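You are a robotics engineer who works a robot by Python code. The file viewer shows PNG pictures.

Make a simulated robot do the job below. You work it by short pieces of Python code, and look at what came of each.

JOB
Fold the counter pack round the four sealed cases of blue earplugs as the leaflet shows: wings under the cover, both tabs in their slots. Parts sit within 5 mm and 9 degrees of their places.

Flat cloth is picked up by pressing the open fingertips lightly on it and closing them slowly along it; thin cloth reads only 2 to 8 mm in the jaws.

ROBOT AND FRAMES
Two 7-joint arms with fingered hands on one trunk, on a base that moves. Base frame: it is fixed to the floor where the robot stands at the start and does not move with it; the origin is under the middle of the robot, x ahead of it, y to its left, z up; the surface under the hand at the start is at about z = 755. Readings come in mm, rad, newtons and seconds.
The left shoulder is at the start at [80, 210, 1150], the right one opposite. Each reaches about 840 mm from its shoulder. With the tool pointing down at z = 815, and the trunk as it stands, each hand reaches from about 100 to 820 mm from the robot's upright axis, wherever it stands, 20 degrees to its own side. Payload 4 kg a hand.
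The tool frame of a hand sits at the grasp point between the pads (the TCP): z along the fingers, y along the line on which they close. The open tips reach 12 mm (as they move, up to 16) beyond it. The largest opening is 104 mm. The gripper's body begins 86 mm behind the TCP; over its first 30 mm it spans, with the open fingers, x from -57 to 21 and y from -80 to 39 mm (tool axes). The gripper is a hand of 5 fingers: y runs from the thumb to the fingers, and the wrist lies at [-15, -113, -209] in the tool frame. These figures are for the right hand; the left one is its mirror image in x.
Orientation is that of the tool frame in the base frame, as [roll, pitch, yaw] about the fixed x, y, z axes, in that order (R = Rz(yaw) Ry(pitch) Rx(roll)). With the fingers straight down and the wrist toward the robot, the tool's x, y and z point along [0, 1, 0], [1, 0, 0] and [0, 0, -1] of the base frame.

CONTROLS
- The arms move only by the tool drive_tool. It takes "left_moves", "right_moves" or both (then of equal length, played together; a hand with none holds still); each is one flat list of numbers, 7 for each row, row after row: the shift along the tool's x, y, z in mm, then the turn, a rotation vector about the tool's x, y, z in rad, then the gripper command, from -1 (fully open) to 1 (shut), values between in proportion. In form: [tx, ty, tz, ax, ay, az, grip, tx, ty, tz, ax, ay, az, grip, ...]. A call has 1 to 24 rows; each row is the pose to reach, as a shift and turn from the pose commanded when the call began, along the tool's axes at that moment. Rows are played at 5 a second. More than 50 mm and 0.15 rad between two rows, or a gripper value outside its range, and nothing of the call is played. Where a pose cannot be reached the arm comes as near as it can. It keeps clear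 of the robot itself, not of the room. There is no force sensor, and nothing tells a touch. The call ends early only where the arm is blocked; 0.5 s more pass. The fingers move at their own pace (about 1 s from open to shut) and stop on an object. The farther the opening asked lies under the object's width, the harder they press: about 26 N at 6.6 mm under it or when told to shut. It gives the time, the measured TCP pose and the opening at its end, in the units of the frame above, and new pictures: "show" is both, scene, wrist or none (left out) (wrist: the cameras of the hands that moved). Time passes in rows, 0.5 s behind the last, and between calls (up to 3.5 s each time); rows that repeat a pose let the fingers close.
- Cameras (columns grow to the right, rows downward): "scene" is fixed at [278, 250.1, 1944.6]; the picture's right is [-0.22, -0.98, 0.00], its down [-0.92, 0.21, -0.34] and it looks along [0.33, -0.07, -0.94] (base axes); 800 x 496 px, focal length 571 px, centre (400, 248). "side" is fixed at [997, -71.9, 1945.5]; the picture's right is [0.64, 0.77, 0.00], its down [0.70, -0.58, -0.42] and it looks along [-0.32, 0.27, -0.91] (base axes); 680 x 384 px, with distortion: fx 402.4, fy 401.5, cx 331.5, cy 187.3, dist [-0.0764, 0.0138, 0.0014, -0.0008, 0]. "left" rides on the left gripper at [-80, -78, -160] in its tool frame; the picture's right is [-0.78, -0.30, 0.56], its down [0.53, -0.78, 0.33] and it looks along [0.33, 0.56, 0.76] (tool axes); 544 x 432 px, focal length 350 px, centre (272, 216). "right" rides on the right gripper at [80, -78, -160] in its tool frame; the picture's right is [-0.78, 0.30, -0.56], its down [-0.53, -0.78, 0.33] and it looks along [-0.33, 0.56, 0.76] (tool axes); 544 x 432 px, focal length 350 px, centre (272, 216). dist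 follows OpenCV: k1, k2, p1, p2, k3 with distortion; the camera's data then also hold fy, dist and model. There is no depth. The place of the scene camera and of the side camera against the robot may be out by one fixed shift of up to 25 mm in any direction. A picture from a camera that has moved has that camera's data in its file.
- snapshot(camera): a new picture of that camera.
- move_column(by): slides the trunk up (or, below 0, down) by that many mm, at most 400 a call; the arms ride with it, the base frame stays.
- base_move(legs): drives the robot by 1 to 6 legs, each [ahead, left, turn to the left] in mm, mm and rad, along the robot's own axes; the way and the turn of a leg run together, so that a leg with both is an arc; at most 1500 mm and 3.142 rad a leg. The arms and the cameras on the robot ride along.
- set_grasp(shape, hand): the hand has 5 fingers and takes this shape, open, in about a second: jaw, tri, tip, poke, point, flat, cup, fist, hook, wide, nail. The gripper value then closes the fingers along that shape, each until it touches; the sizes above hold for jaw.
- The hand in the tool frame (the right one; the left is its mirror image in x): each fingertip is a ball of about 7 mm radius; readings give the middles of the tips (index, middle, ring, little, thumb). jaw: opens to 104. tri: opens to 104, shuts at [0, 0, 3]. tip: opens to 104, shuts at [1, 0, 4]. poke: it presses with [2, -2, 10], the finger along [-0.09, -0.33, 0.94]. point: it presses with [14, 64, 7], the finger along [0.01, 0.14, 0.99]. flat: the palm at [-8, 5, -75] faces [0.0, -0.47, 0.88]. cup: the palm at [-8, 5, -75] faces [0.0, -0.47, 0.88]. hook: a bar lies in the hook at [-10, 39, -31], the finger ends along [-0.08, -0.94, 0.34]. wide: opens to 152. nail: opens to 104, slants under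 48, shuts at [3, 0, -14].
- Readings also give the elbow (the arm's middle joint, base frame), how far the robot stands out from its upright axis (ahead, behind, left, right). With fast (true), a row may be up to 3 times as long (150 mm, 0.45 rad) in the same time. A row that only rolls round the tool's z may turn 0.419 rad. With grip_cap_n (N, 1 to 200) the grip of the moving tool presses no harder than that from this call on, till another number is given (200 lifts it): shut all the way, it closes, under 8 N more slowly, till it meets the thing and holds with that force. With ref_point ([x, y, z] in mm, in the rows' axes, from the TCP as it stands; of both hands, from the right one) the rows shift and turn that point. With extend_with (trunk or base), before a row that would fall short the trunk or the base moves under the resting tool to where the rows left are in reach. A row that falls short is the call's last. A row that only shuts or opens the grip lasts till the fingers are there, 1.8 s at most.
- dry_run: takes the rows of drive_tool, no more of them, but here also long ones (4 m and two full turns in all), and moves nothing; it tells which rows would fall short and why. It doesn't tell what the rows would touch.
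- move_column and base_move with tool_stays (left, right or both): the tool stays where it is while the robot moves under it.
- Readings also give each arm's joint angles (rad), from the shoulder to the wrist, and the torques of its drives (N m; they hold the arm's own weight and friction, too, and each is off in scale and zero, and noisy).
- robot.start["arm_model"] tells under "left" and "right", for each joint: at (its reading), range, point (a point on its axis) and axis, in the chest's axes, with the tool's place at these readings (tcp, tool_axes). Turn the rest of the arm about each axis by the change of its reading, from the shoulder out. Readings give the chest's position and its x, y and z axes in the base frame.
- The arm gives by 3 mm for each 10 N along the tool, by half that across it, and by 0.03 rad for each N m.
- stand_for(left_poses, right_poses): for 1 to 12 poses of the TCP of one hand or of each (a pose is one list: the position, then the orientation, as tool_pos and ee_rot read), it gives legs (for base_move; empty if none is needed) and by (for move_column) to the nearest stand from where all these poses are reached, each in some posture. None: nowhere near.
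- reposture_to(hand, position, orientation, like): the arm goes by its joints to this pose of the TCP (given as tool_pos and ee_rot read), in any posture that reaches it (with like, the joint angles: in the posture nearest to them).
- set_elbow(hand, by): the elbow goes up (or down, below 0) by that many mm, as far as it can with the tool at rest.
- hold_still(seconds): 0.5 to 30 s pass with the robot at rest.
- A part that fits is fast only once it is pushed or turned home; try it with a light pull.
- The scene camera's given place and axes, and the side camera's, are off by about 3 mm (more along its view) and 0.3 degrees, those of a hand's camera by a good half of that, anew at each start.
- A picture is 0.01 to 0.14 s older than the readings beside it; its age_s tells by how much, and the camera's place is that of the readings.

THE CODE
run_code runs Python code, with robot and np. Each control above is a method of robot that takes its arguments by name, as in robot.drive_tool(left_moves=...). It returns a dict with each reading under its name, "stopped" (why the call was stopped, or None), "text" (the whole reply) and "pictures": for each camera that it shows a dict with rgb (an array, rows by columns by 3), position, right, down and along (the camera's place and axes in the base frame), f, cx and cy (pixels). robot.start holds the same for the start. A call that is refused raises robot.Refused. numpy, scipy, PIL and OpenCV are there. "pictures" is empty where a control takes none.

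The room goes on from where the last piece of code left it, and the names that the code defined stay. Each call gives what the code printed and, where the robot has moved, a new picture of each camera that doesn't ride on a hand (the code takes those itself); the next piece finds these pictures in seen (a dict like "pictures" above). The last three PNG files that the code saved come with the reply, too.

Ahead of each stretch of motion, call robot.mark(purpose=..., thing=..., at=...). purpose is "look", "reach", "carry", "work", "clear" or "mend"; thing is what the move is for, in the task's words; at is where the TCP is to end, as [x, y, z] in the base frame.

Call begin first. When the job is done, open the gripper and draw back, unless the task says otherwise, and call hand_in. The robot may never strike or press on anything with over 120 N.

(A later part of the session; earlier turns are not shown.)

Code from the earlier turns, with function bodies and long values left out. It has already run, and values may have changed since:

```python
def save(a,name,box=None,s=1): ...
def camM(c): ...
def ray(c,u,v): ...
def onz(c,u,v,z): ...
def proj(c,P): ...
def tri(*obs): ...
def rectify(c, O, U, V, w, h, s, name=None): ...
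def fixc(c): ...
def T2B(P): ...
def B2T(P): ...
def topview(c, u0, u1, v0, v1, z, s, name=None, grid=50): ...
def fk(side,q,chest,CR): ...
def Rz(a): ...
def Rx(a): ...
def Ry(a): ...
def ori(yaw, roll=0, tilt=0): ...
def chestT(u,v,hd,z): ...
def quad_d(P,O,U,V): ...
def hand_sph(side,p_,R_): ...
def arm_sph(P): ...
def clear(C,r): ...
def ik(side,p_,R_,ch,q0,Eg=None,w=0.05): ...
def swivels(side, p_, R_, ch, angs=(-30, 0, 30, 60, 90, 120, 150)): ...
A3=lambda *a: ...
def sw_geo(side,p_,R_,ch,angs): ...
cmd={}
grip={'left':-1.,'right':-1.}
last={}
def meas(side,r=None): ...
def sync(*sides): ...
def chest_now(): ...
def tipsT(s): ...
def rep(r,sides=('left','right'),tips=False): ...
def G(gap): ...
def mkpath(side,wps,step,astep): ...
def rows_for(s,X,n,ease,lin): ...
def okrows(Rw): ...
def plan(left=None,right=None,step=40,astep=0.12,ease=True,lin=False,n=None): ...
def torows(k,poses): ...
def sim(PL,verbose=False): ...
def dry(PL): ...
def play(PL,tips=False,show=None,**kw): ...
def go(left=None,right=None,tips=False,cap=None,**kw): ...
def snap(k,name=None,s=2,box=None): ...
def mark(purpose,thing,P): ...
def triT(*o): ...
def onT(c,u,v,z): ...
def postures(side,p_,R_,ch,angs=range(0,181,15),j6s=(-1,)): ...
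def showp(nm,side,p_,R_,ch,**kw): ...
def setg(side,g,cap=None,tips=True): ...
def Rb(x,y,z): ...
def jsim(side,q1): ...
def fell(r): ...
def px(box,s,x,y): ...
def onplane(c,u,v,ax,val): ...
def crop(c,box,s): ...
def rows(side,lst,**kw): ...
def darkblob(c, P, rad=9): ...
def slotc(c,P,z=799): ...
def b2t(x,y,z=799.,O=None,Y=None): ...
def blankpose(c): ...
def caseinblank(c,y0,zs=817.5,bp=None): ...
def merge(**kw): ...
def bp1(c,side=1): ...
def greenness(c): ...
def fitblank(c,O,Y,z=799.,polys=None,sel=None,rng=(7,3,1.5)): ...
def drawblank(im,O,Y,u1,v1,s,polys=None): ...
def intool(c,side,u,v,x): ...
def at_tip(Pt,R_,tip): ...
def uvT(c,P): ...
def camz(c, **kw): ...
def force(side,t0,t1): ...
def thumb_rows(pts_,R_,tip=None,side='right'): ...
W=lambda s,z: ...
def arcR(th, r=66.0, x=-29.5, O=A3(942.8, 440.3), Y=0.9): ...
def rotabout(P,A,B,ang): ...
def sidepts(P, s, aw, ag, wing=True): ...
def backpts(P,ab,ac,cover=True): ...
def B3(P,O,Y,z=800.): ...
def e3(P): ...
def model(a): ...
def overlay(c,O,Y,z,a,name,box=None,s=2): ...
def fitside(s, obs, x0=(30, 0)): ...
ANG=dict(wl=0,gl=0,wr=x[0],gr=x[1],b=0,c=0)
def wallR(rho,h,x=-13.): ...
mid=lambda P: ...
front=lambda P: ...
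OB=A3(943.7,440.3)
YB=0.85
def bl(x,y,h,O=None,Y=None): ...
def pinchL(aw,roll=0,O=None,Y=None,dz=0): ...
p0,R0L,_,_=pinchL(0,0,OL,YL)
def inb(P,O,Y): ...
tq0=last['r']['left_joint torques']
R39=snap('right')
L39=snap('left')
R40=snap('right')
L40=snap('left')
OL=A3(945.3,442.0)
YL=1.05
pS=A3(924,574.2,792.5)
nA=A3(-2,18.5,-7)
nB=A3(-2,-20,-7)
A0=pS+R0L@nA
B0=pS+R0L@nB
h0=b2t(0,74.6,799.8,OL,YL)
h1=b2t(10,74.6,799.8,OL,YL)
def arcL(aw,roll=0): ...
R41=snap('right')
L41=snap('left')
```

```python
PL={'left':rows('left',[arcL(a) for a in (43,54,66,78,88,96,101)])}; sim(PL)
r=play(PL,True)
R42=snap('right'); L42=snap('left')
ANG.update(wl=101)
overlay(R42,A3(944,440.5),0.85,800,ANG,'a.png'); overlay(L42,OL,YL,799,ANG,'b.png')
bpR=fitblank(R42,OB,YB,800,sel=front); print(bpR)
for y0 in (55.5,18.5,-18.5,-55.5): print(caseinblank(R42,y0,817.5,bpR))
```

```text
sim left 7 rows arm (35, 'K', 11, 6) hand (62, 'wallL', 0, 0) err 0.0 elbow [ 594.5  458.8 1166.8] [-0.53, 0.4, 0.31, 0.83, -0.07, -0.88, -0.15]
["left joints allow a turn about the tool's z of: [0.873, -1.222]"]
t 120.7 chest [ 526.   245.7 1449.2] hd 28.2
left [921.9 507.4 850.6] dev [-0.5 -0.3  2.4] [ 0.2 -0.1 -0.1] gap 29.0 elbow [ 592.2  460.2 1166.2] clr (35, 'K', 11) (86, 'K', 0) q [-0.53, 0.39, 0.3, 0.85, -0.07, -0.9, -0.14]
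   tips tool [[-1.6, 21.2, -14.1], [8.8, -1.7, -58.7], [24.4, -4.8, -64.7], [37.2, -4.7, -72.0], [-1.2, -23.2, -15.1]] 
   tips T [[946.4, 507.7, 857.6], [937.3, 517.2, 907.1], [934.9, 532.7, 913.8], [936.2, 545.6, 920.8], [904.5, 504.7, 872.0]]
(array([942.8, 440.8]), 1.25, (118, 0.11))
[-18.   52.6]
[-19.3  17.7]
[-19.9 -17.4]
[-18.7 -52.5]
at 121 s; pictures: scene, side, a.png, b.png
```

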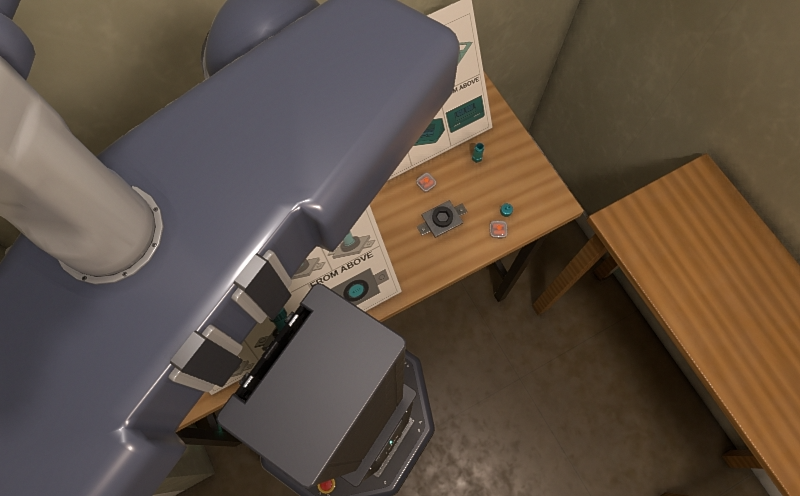

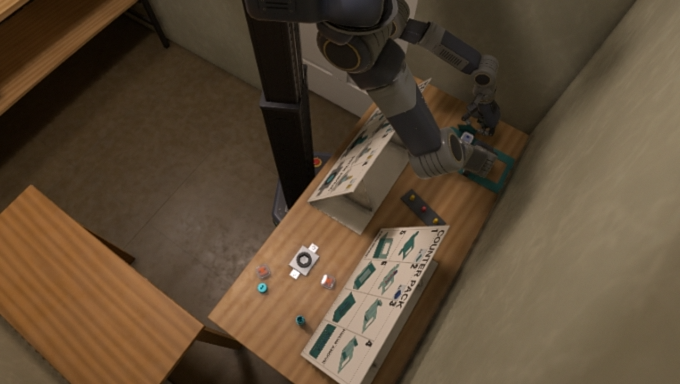

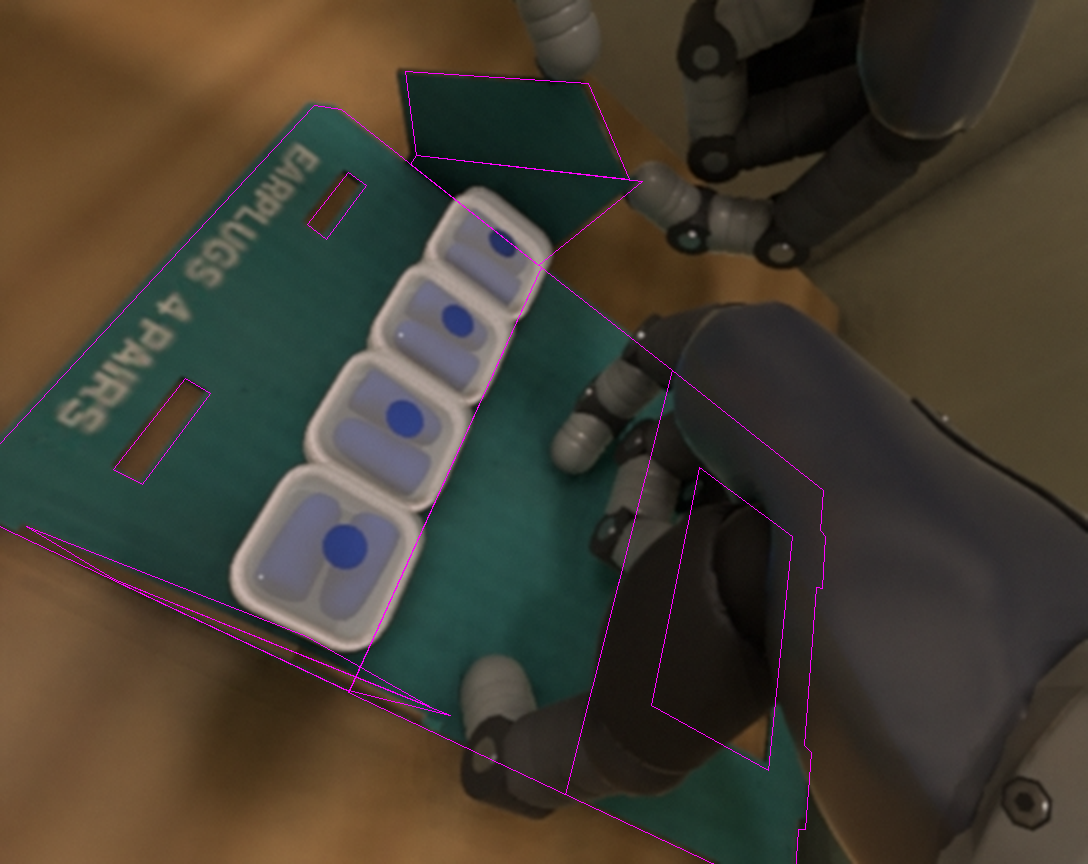

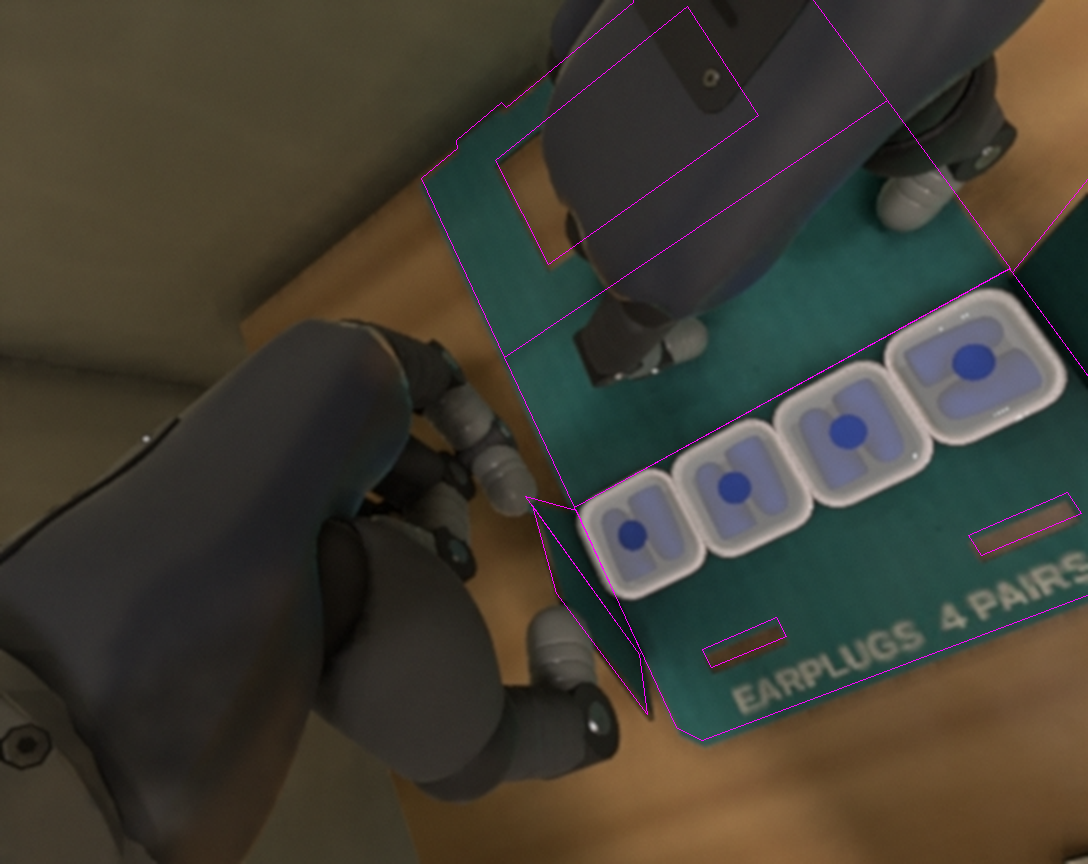

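```python
r=robot.hold_still(seconds=4); last['r']=r
mark('clear','left side wall of the pack',arcL(83)[0])
r=play({'left':rows('left',[arcL(92),arcL(83)])},False)
r=setg('left',G(46))
R43=snap('right'); L43=snap('left')
ANG.update(wl=80)
bpR=fitblank(R43,OB,YB,800,sel=front); print(bpR)
overlay(R43,bpR[0],bpR[1],800,ANG,'a.png'); overlay(L43,OL,YL,799,ANG,'b.png')
```

```text
["left joints allow a turn about the tool's z of: [0.873, -1.222]"]
t 125.5 chest [ 525.7  245.7 1449.4] hd 28.2
left [921.9 525.1 853. ] dev [-0.3 -0.3  4.3] [-0.1  0.   0.1] gap 28.6 elbow [ 602.7  468.3 1166.7] clr (50, 'K', 11) (102, 'K', 0) q [-0.47, 0.41, 0.29, 0.83, -0.01, -0.91, -0.33]
["left joints allow a turn about the tool's z of: [0.873, -1.222]"]
t 127.0 chest [ 526.   245.6 1449.3] hd 28.2
left [922.  526.9 849.3] dev [-0.3  1.5  0.6] [-0.  -0.   0.1] gap 44.4 elbow [ 602.7  468.3 1166.7] clr (49, 'K', 11) (103, 'K', 0) q [-0.46, 0.41, 0.29, 0.82, -0.01, -0.9, -0.33]
   tips tool [[-0.7, 29.5, -13.7], [8.6, -4.4, -47.0], [24.8, -6.9, -55.9], [35.4, -8.6, -63.4], [-1.1, -30.9, -14.1]] 
   tips T [[954.2, 525.5, 853.3], [932.3, 535.3, 895.4], [933.0, 551.5, 904.6], [933.9, 562.0, 912.3], [896.8, 526.3, 872.2]]
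(array([943. , 440.4]), 1.3, (111, 0.09))
at 127 s; pictures: scene, side, a.png, b.png
```

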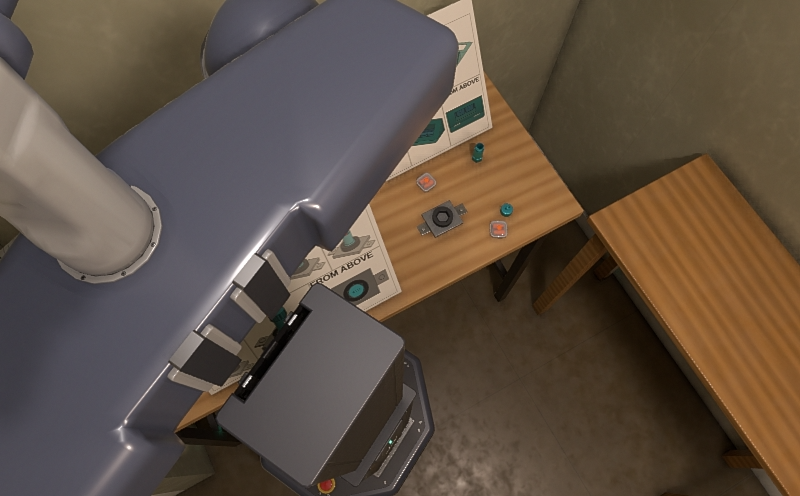

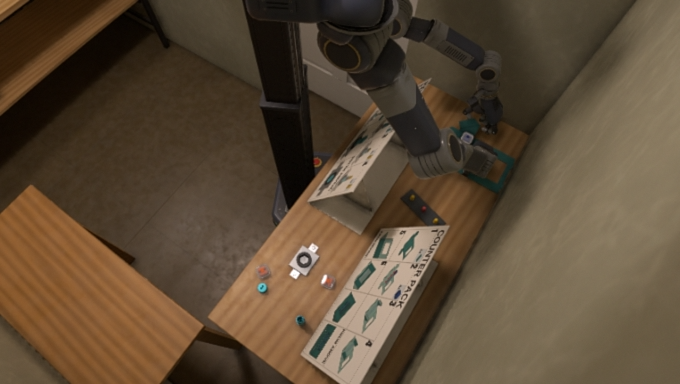

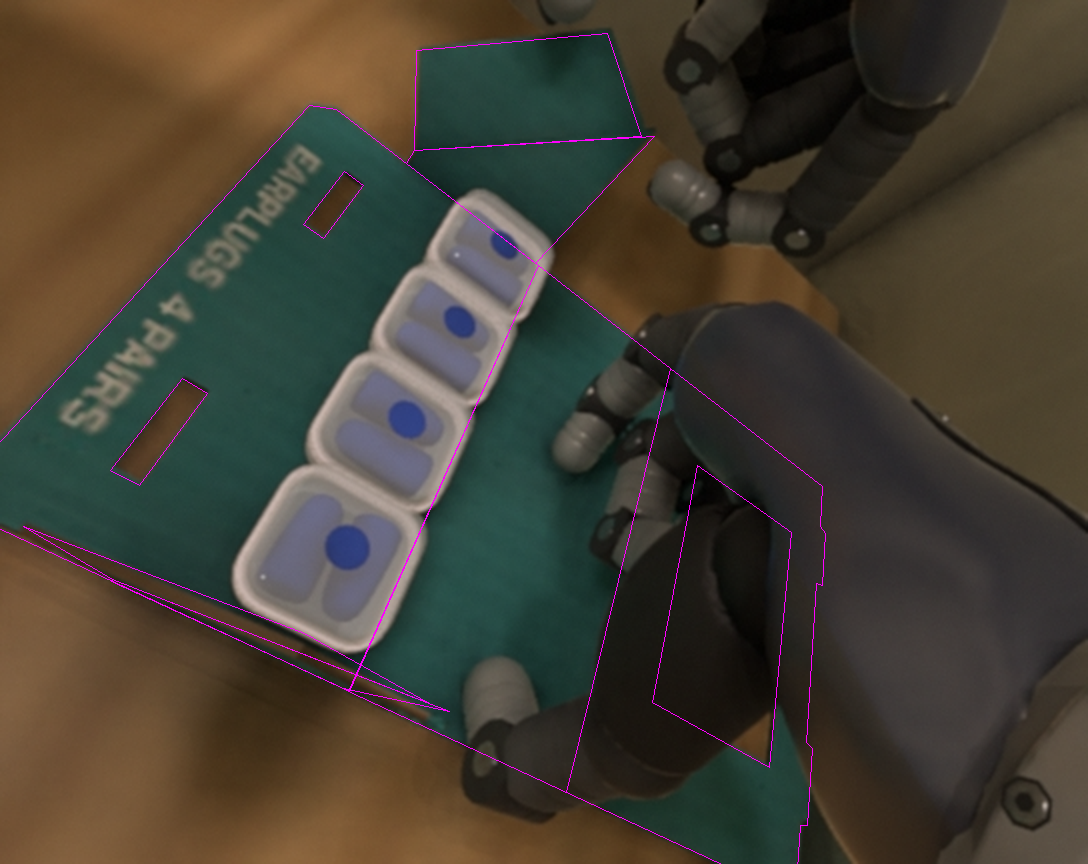

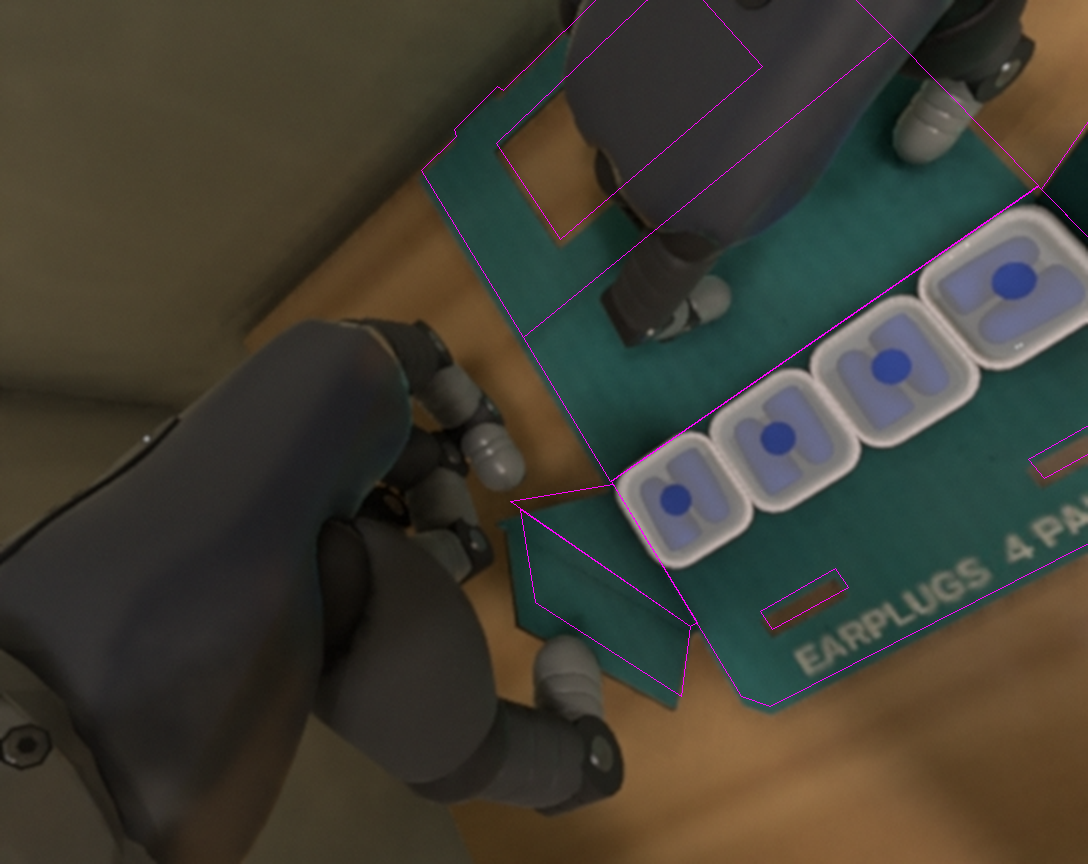

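```python
OB=A3(943.5,440.3); YB=1.1
RP=ori(97,0,-3); LPk=ori(0,10,-12)
pl=plan(left=[((921,548,860),ori(-2,4,14),None,20),((908,566,858),LPk,None,20)])['left']
pr=plan(right=[((974,415,815),None,None,12),((962,418,840),ori(94,0,-2),None,25),((940,421,850),RP,None,20)])['right']
PL=merge(left=(0,pl),right=(0,pr)); sim(PL)
mark('reach','left wing of the pack',(908,566,858))
r=play(PL)
try:
    r=robot.set_grasp(shape='poke',hand='both')
except robot.Refused as e:
    print('refused',e); robot.set_grasp(shape='poke',hand='right'); r=robot.set_grasp(shape='poke',hand='left')
grip['left']=grip['right']=-1; rep(r,('left','right'),True)
R44=snap('right'); L44=snap('left')
ANG.update(wl=75)
bpR=fitblank(R44,OB,YB,800,sel=front); print(bpR, fitblank(L44,OL,YL,799,sel=front))
overlay(R44,bpR[0],bpR[1],800,ANG,'a.png'); overlay(L44,OL,YL,799,ANG,'b.png')
```

```text
sim left 6 rows arm (36, 'wallL', 13, 5) hand (34, 'wallL', 0, 5) err 0.0 elbow [ 523.6  464.5 1150.3] [-0.31, 0.15, 0.43, 0.97, 0.95, -0.67, -1.23]
sim right 6 rows arm (71, 'wallB', 13, 0) hand (69, 'wallB', 0, 0) err 0.0 elbow [ 927.4   85.7 1260. ] [0.47, 0.85, -2.1, 0.9, 2.29, -0.28, -1.42]
["left joints allow a turn about the tool's z of: [1.222, -0.175]", "right joints allow a turn about the tool's z of: [0.698, -1.047]"]
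t 129.1 chest [ 530.2  247.8 1449.5] hd 28.2
left [907.3 566.4 858.2] dev [-0.7  0.4  0.2] [-0.2  0.2  0.1] gap 44.4 elbow [ 519.4  464.2 1153.3] clr (36, 'wallL', 13) (33, 'wallL', 0) q [-0.31, 0.13, 0.41, 0.99, 0.95, -0.67, -1.21]
right [939.5 419.4 848.2] dev [-0.5 -1.6 -1.8] [ 0.3 -0.  -0. ] gap 59.9 elbow [ 926.3   83.5 1258.9] clr (95, 'wallB', 13) (86, 'K', 8) q [0.49, 0.85, -2.12, 0.93, 2.28, -0.26, -1.42]
refused no such shape or hand
t 132.3 chest [ 530.1  247.8 1449.5] hd 28.2
left [907.5 565.9 858.2] dev [-0.5 -0.1  0.2] [-0.3  0.2  0.1] gap 0.0 elbow [ 519.4  464.2 1153.3] clr (37, 'wallL', 13) (33, 'wallL', 0) q [-0.31, 0.13, 0.41, 0.99, 0.95, -0.67, -1.21]
   tips tool [[-1.0, 2.3, 4.5], [8.8, -2.4, -43.4], [24.8, -7.0, -51.0], [38.5, -8.1, -55.3], [-11.3, 0.9, -37.4]] 
   tips T [[910.6, 564.1, 854.5], [896.7, 582.3, 898.0], [891.2, 599.4, 901.5], [889.7, 613.6, 903.1], [900.5, 561.4, 896.4]]
right [939.5 419.5 848. ] dev [-0.5 -1.5 -2. ] [ 0.3 -0.  -0. ] gap 0.0 elbow [ 926.3   83.5 1258.9] clr (94, 'wallB', 13) (87, 'K', 8) q [0.49, 0.85, -2.12, 0.92, 2.28, -0.26, -1.42]
   tips tool [[2.2, -0.2, 3.0], [-9.4, -4.6, -47.3], [-25.0, -6.6, -56.5], [-37.6, -7.7, -61.8], [5.7, -3.1, -40.6]] 
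   tips T [[937.3, 419.2, 845.0], [949.7, 413.4, 895.0], [965.5, 412.7, 904.1], [978.1, 412.9, 909.3], [934.5, 413.4, 888.3]]
(array([944.5, 441.6]), 1.32, (127, 0.18)) (array([944.9, 444.2]), 1.53, (149, 0.38))
at 132 s; pictures: scene, side, a.png, b.png
```

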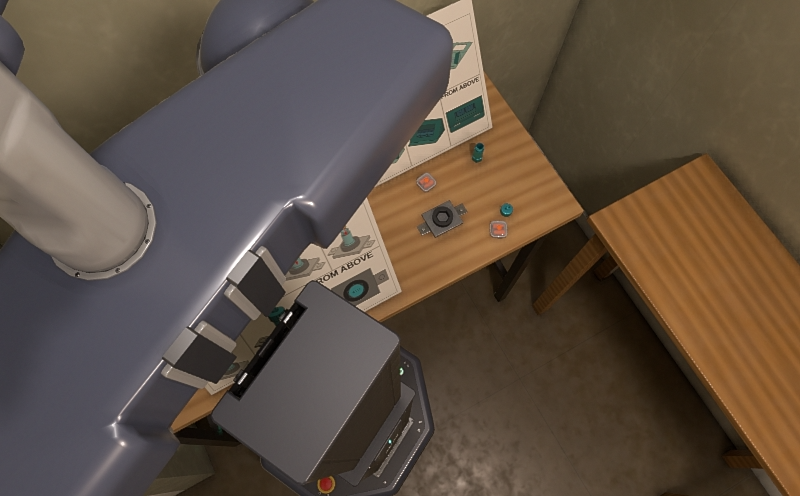

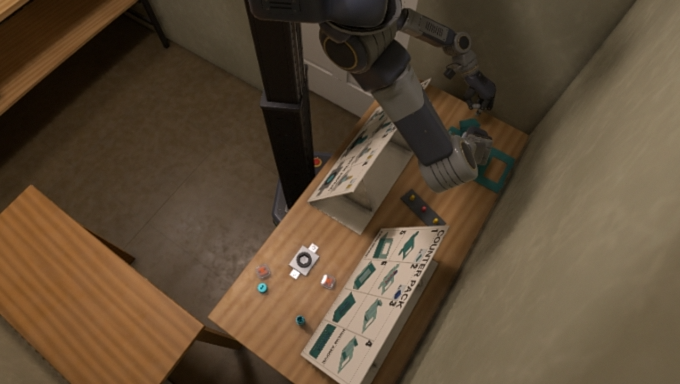

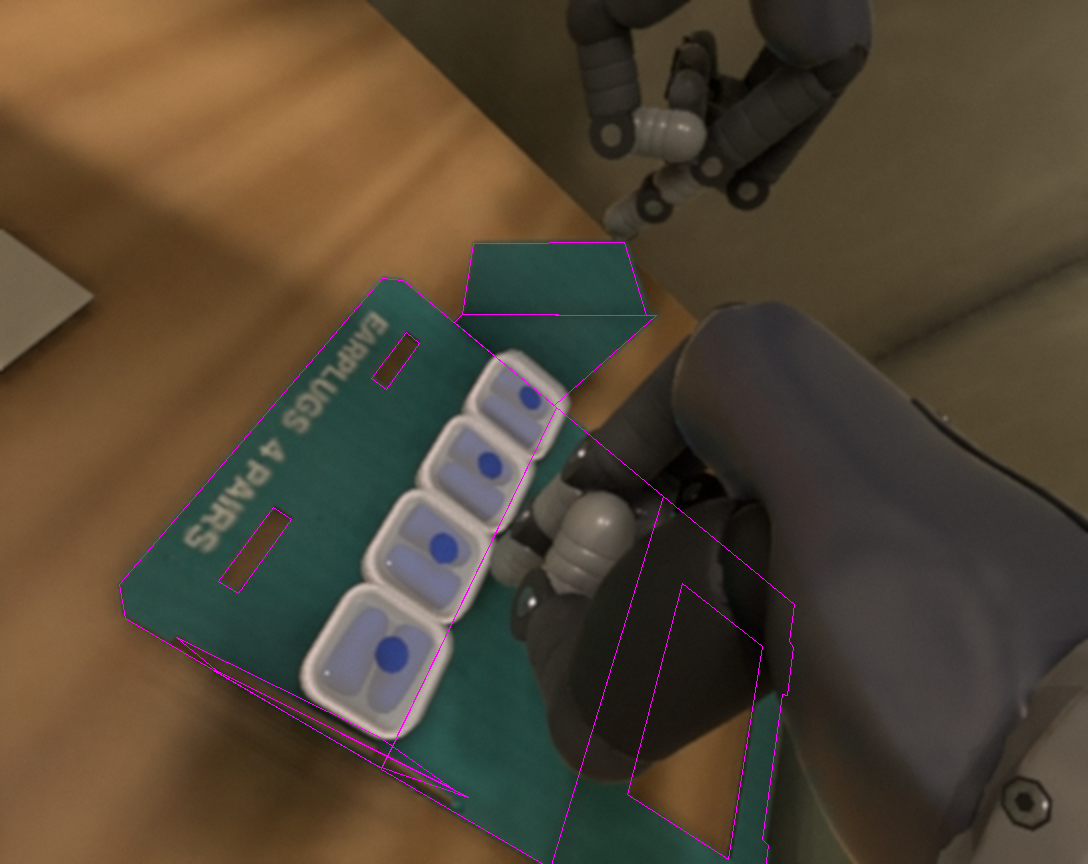

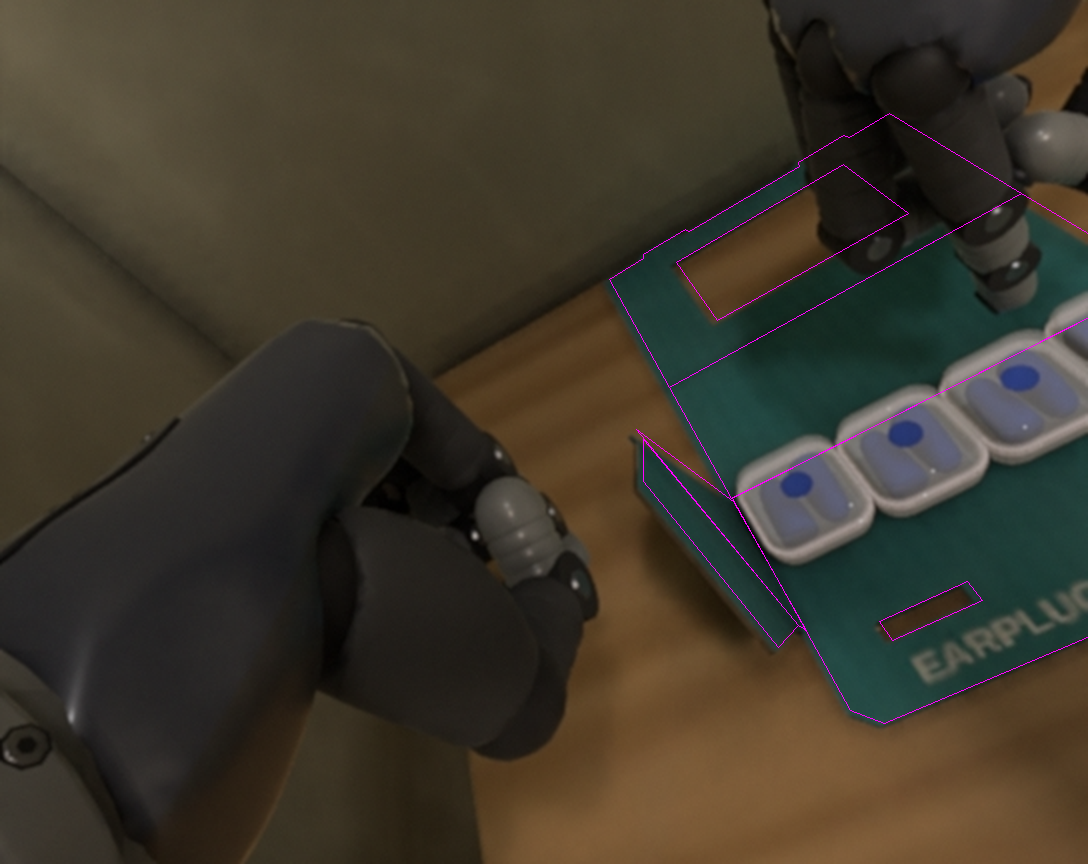

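```python
OB=A3(944.2,441.2); YB=1.3; OL=A3(945.0,443.3); YL=1.35
TP={'right':A3(2.2,-0.2,3.0),'left':A3(-1.0,2.3,4.5)}
def wingC(s,a,aw,g,sd,O,Y,off=8.5):
    P=A3(-53.8+0.704*s-0.710*a,80+0.710*s+0.704*a,-off)
    return B3(sidepts(P,sd,aw,g),O,Y,800)[0]
def tipw(side,P,R_,step=None): return (at_tip(P,R_,TP[side]),R_,None)+((step,) if step else ())
for aw,g,a in ((75,0,24),(90,0,24),(102,0,23),(102,30,22),(102,60,20),(101,86,19)): print(aw,g,wingC(42,a,aw,g,1,OL,YL)-A3(*OL,800))
pr=plan(right=[tipw('right',bl(-19,-17.5,35),RP,12),tipw('right',bl(-19.5,-17.5,19.5),RP,6)])['right']
pl=plan(left=[tipw('left',wingC(42,24,75,0,1,OL,YL,13),LPk,8)],n=len(pr))['left']
PL={'left':pl,'right':pr}; sim(PL)
tq0=last['r']['right_joint torques']
mark('reach','left wing of the pack',pl[-1][0])
r=play(PL,True); print(force('right',tq0,last['r']['right_joint torques']))
R45=snap('right'); L45=snap('left')
bpR=fitblank(R45,OB,YB,800,sel=front); bpL=fitblank(L45,OL,YL,799,sel=front); print(bpR,bpL)
overlay(R45,bpR[0],bpR[1],800,ANG,'a.png'); overlay(L45,bpL[0],bpL[1],799,ANG,'b.png')
```

```text
75 0 [-43.5  95.3  48.1]
90 0 [-43.2  82.1  52.1]
102 0 [-42.3  71.2  52.1]
102 30 [-42.2  59.3  49.7]
102 60 [-37.8  51.1  43.7]
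101 86 [-32.3  47.8  37.9]
sim left 5 rows arm (39, 'wallL', 13, 0) hand (37, 'wallL', 0, 0) err 0.0 elbow [ 505.   462.9 1149. ] [-0.36, 0.08, 0.39, 1.01, 1.0, -0.6, -1.2]
sim right 5 rows arm (99, 'wallB', 13, 0) hand (77, 'Ks1', 8, 4) err 0.0 elbow [ 910.    92.9 1236.2] [0.44, 0.75, -2.03, 0.8, 2.28, -0.29, -1.51]
["left joints allow a turn about the tool's z of: [1.571, -0.175]", "right joints allow a turn about the tool's z of: [0.698, -0.873]"]
t 133.9 chest [ 528.   246.3 1451.8] hd 28.2
left [898.7 542.7 852. ] dev [ 0.4 -2.   1.3] [-0.2  0.1  0. ] gap 0.0 elbow [ 500.5  463.4 1152.7] clr (60, 'wallL', 13) (40, 'K', 8) q [-0.36, 0.08, 0.38, 1.01, 0.99, -0.6, -1.19]
   tips tool [[-2.0, -0.1, 2.8], [9.3, -2.7, -47.3], [25.7, -7.3, -54.7], [38.1, -8.0, -61.1], [-6.0, -3.2, -41.6]] 
   tips T [[899.1, 540.3, 849.6], [886.8, 560.3, 895.4], [881.3, 577.7, 898.7], [879.8, 591.1, 902.6], [886.9, 544.2, 892.4]]
right [926.1 424.9 828.3] dev [-1.2  1.3  5.8] [ 0.5  0.4 -0.3] gap 0.0 elbow [ 912.8   92.4 1242. ] clr (106, 'wallB', 13) (81, 'Ks1', 8) q [0.45, 0.77, -2.05, 0.83, 2.34, -0.28, -1.54]
   tips tool [[2.5, -3.5, 3.0], [-9.4, -4.6, -47.3], [-25.0, -6.6, -56.5], [-37.6, -7.7, -61.8], [6.0, -3.8, -40.6]] 
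   tips T [[924.0, 421.3, 825.1], [936.6, 418.5, 875.2], [952.4, 417.8, 884.1], [965.1, 417.8, 889.3], [921.1, 418.0, 868.6]]
[-0.2  4.4 13.6]
(array([943. , 441.6]), 1.35, (106, 0.11)) (array([945.8, 444.7]), 1.72, (140, 0.2))
at 134 s; pictures: scene, side, a.png, b.png
```

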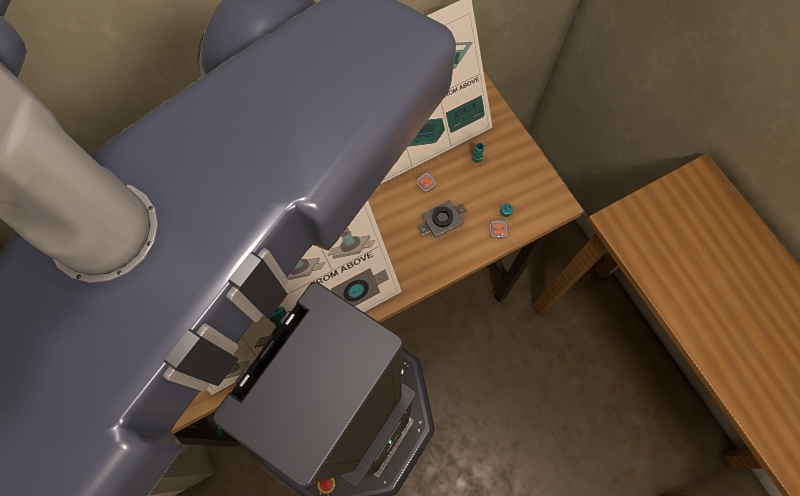

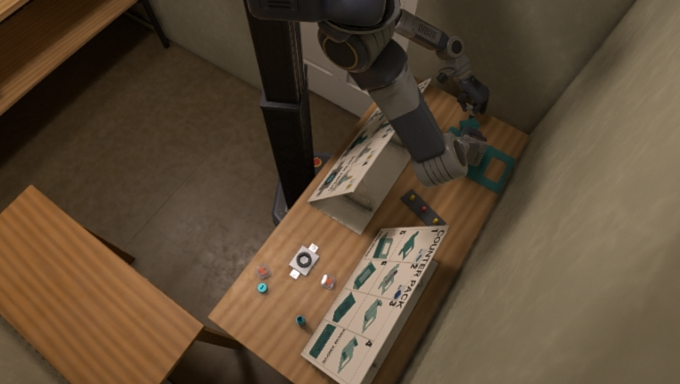

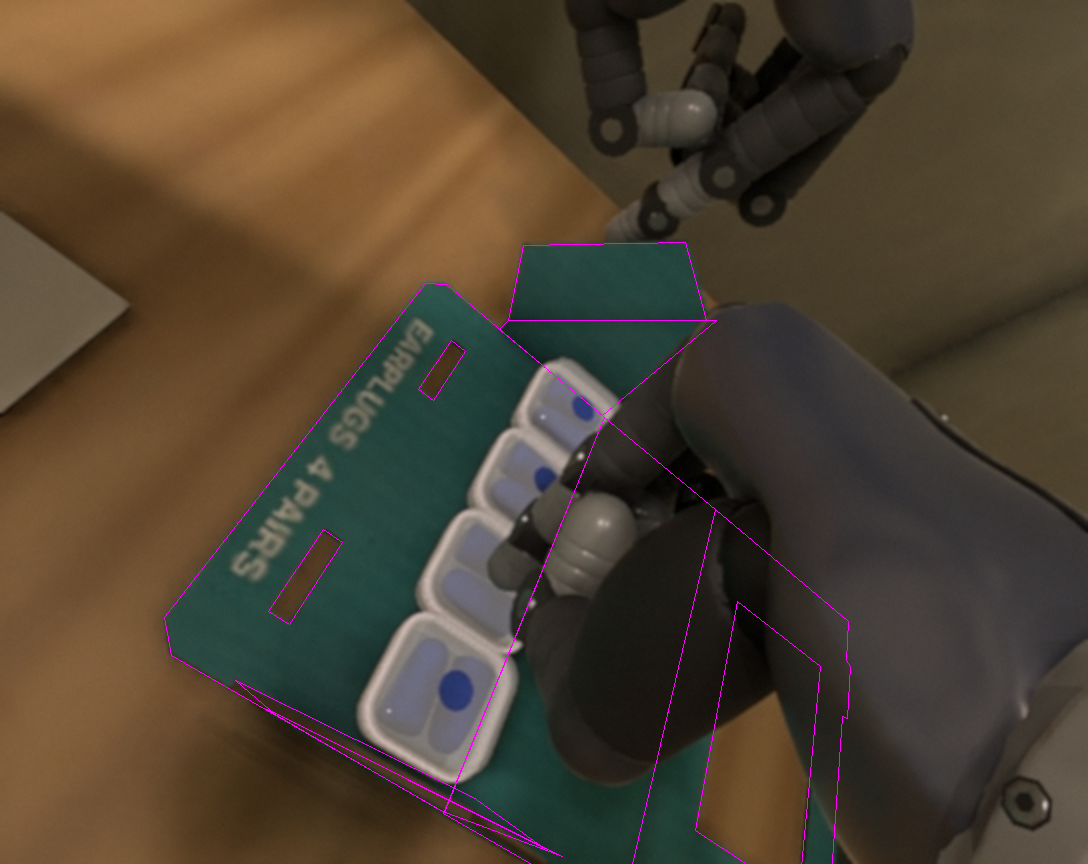

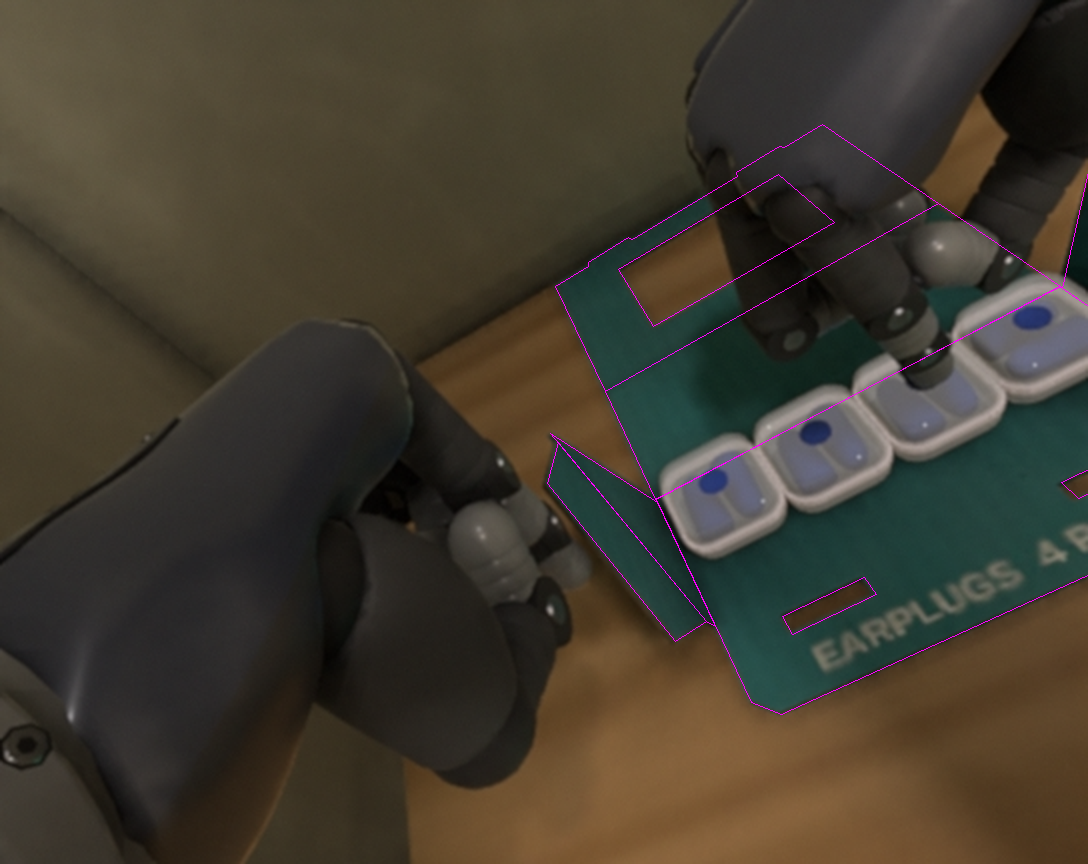

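```python
TP['left']=A3(-2,-0.1,2.8); OL=A3(945.0,443.6); YL=1.45
pts_=[wingC(42,a,aw,g,1,OL,YL) for aw,g,a in ((80,0,23),(92,0,23),(102,4,23),(102,26,22.5),(102,48,21.5),(102,68,20.5))]
PL={'left':rows('left',[tipw('left',P,LPk) for P in pts_])}; sim(PL)
mark('work','left wing of the pack',PL['left'][-1][0])
tq0=last['r']['left_joint torques']
r=play(PL,True); print(force('left',tq0,last['r']['left_joint torques']))
R46=snap('right'); L46=snap('left')
bpR=fitblank(R46,OB,YB,800,sel=front); bpL=fitblank(L46,OL,YL,799,sel=front); print(bpR,bpL)
ANG.update(wl=102,gl=68)
overlay(R46,bpR[0],bpR[1],800,ANG,'a.png'); overlay(L46,bpL[0],bpL[1],799,ANG,'b.png')
```

```text
sim left 6 rows arm (56, 'K', 12, 5) hand (18, 'K', 8, 3) err 0.0 elbow [ 497.7  462.5 1151.3] [-0.47, 0.06, 0.3, 0.99, 1.0, -0.44, -1.08]
["left joints allow a turn about the tool's z of: [1.571, 0.0]"]
t 136.2 chest [ 526.9  246.4 1450.9] hd 28.2
left [907.9 492.2 844.3] dev [-0.2 -2.5  0. ] [-0.2  0.1  0. ] gap 0.0 elbow [ 496.8  462.7 1150.5] clr (55, 'K', 12) (24, 'K', 8) q [-0.47, 0.06, 0.29, 1.0, 0.98, -0.44, -1.06]
   tips tool [[-3.1, -0.9, 1.7], [9.3, -2.7, -47.3], [25.7, -7.3, -54.7], [38.1, -8.0, -61.1], [-6.0, -3.2, -41.6]] 
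   tips T [[907.3, 488.8, 843.0], [896.0, 509.7, 887.7], [890.6, 527.2, 891.0], [889.0, 540.5, 894.9], [896.1, 493.7, 884.7]]
[-0.8 -0.3  1. ]
(array([943.7, 441.3]), 1.3, (102, 0.14)) (array([945.5, 446. ]), 1.37, (145, 0.13))
at 136 s; pictures: scene, side, a.png, b.png
```

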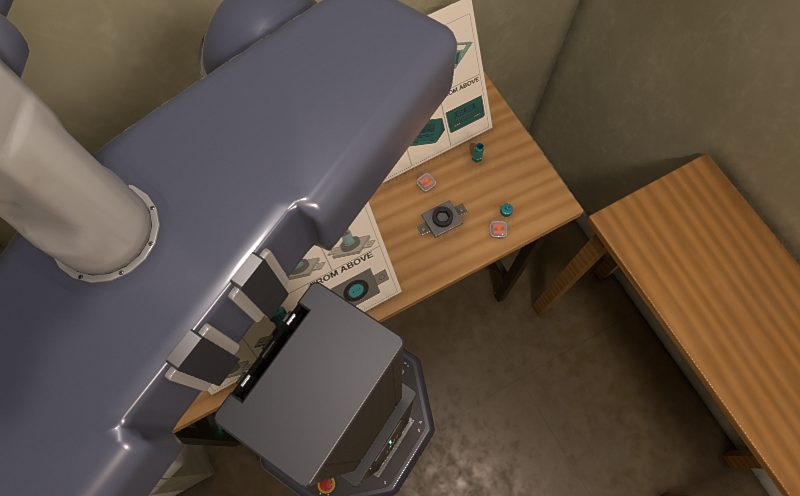

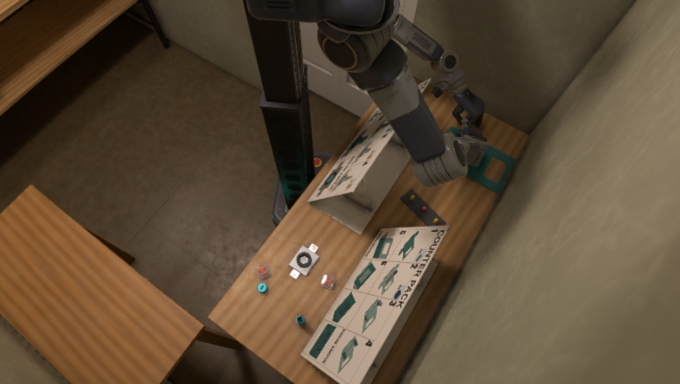

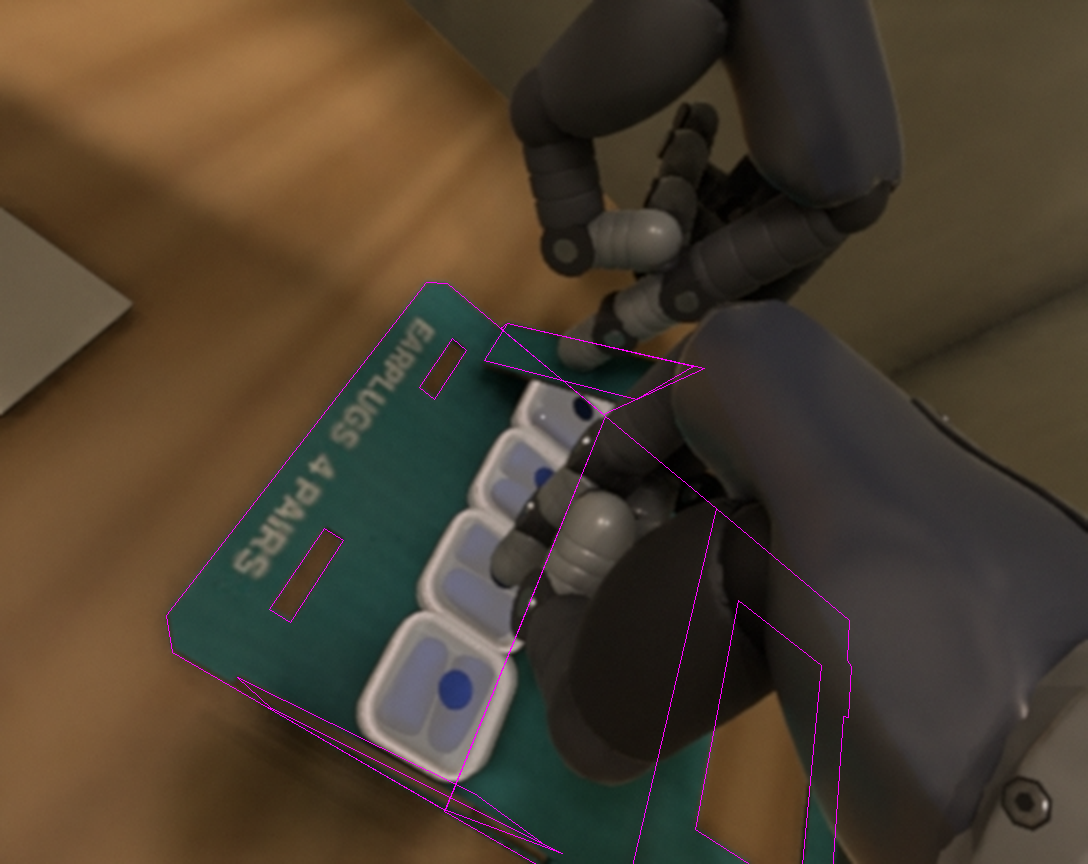

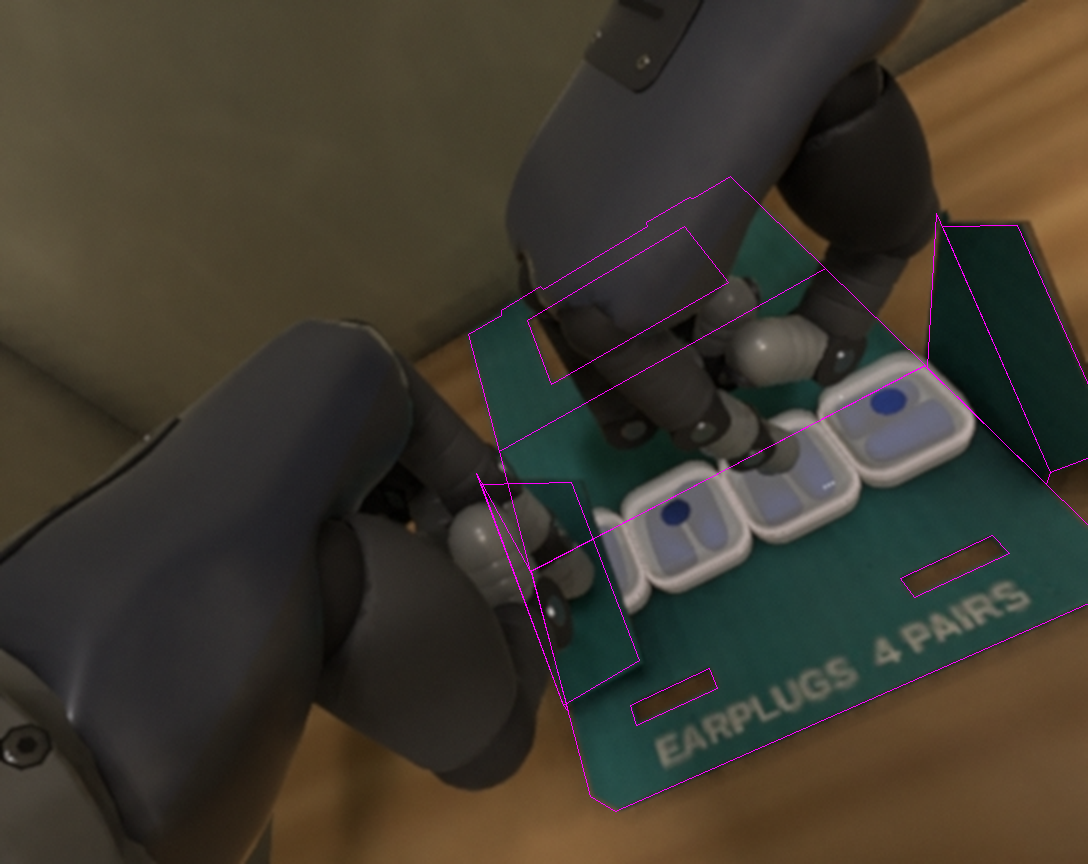

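```python
save(L46,'a.png',(220,215,380,375),6); save(R46,'b.png',(220,140,380,240),6)
def px(u,v): return (u/2-.5,v/2-.5)
print(fitside(1,[(L46,(bpL[0],bpL[1],799),'tip',px(583,481)),(L46,(bpL[0],bpL[1],799),'near',px(641,661)),(R46,(bpR[0],bpR[1],800),'near',px(485,364))],(102,68)))
def caseclear(aw,g,sd=1,cx=-18.,cy=52.6,rr=2.):
    ss,aa=np.meshgrid(np.linspace(8.3,62,60),np.linspace(5,28.4,20)); P=np.c_[-53.8+0.704*ss.ravel()-0.71*aa.ravel(),80+0.71*ss.ravel()+0.704*aa.ravel(),0*ss.ravel()]
    Q=sidepts(P,1,aw,g); d=np.abs(Q-A3(cx,cy,8.5))-A3(17.5-rr,17.5-rr,8.5-rr)
    return round(float((np.linalg.norm(np.maximum(d,0),axis=1)+np.minimum(d.max(1),0)-rr).min()),1),round(float(Q[:,2].min()),1)
for aw in (102,96,90):
    print(aw,[(g,caseclear(aw,g)) for g in (80,85,90,95,100,105)])
```

```text
(array([104.6,  68.8]), np.float64(1.580921321131541))
102 [(80, (5.5, 8.6)), (85, (3.6, 6.9)), (90, (1.2, 5.2)), (95, (-1.3, 3.5)), (100, (-3.1, 1.9)), (105, (-4.7, 0.3))]
96 [(80, (6.1, 11.3)), (85, (5.7, 10.0)), (90, (3.5, 8.3)), (95, (1.1, 6.6)), (100, (-1.3, 4.9)), (105, (-3.0, 3.2))]
90 [(80, (6.7, 11.9)), (85, (6.2, 11.6)), (90, (5.7, 11.3)), (95, (3.2, 9.6)), (100, (0.7, 7.8)), (105, (-1.7, 6.1))]
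at 136 s; pictures: a.png, b.png
```

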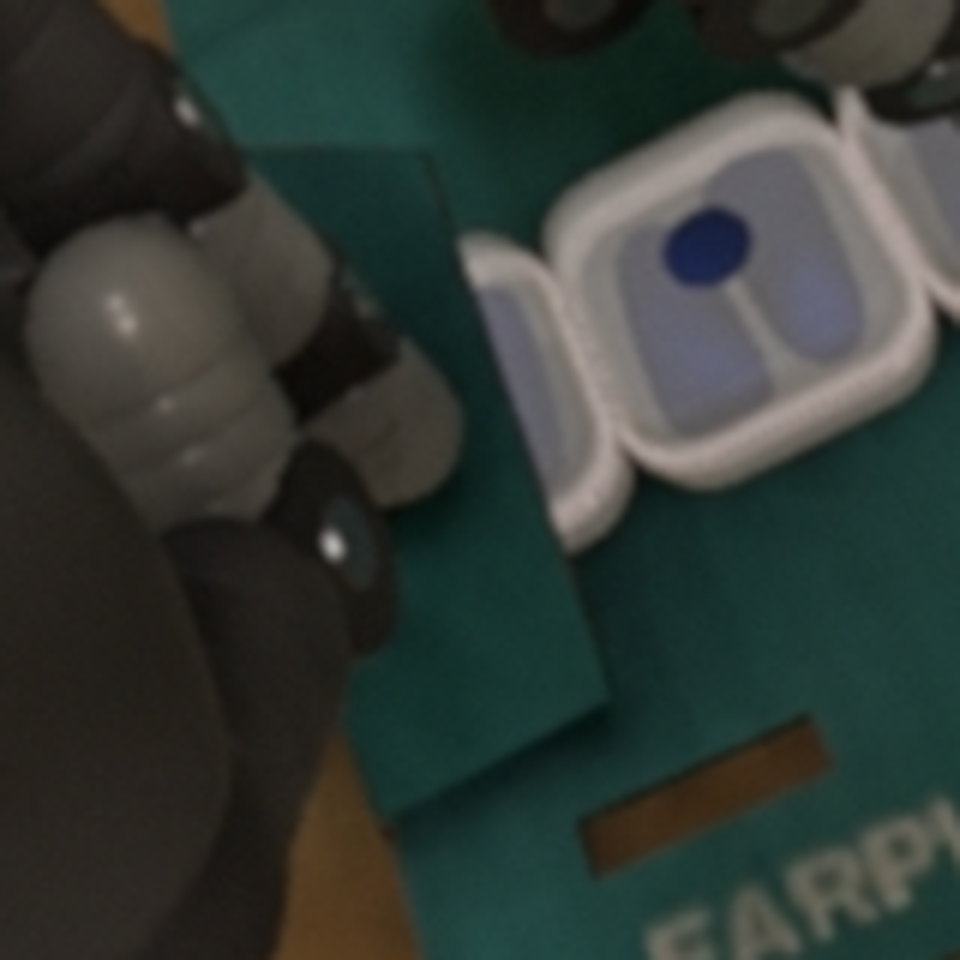

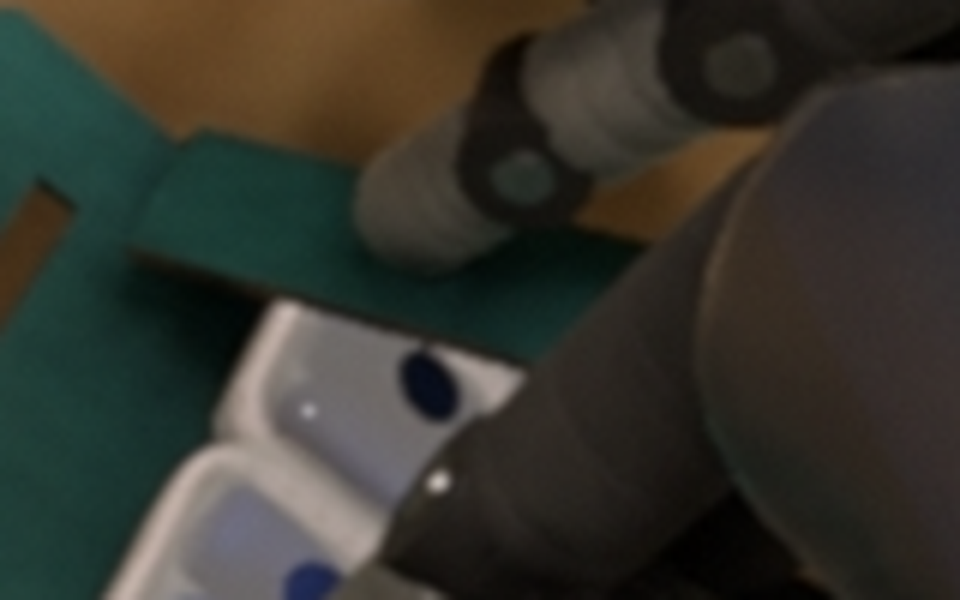

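```python
c0_=wingC(42,20.5,104.6,68.8,1,OL,YL); P0_=cmd['left'][0]
d1=wingC(42,19.5,101,81,1,OL,YL)-c0_; d2=wingC(42,18.5,97,92,1,OL,YL)-c0_; print(d1,d2)
mark('work','left wing of the pack',P0_+d2)
r=play({'left':rows('left',[(P0_+d1,),(P0_+d2,)])},True)
R47=snap('right'); L47=snap('left')
bpR=fitblank(R47,OB,YB,800,sel=front); bpL=fitblank(L47,OL,YL,799,sel=front); print(bpR,bpL)
ANG.update(wl=97,gl=92)
overlay(R47,bpR[0],bpR[1],800,ANG,'a.png',(200,120,400,280),5); overlay(L47,bpL[0],bpL[1],799,ANG,'b.png',(220,215,420,395),5)
```

```text
[ 2.7  1.3 -1.4] [ 5.2  3.6 -2.3]
["left joints allow a turn about the tool's z of: [1.396, 0.0]"]
t 137.1 chest [ 528.4  247.2 1451.2] hd 28.2
left [912.8 496.4 843. ] dev [-0.5 -1.9  1.1] [ 0.1 -0.   0. ] gap 0.0 elbow [ 502.6  463.5 1152. ] clr (56, 'K', 12) (29, 'K', 8) q [-0.46, 0.08, 0.29, 0.98, 0.99, -0.44, -1.08]
   tips tool [[-3.1, -0.7, 3.7], [9.3, -2.7, -47.3], [25.7, -7.3, -54.7], [38.1, -8.0, -61.1], [-6.0, -3.2, -41.6]] 
   tips T [[912.8, 492.7, 839.8], [900.8, 513.7, 886.5], [895.4, 531.1, 889.9], [893.8, 544.4, 893.8], [901.0, 497.7, 883.4]]
(array([942.8, 442. ]), 1.24, (103, 0.18)) (array([946.2, 444.2]), 1.47, (140, 0.15))
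at 137 s; pictures: scene, side, a.png, b.png
```

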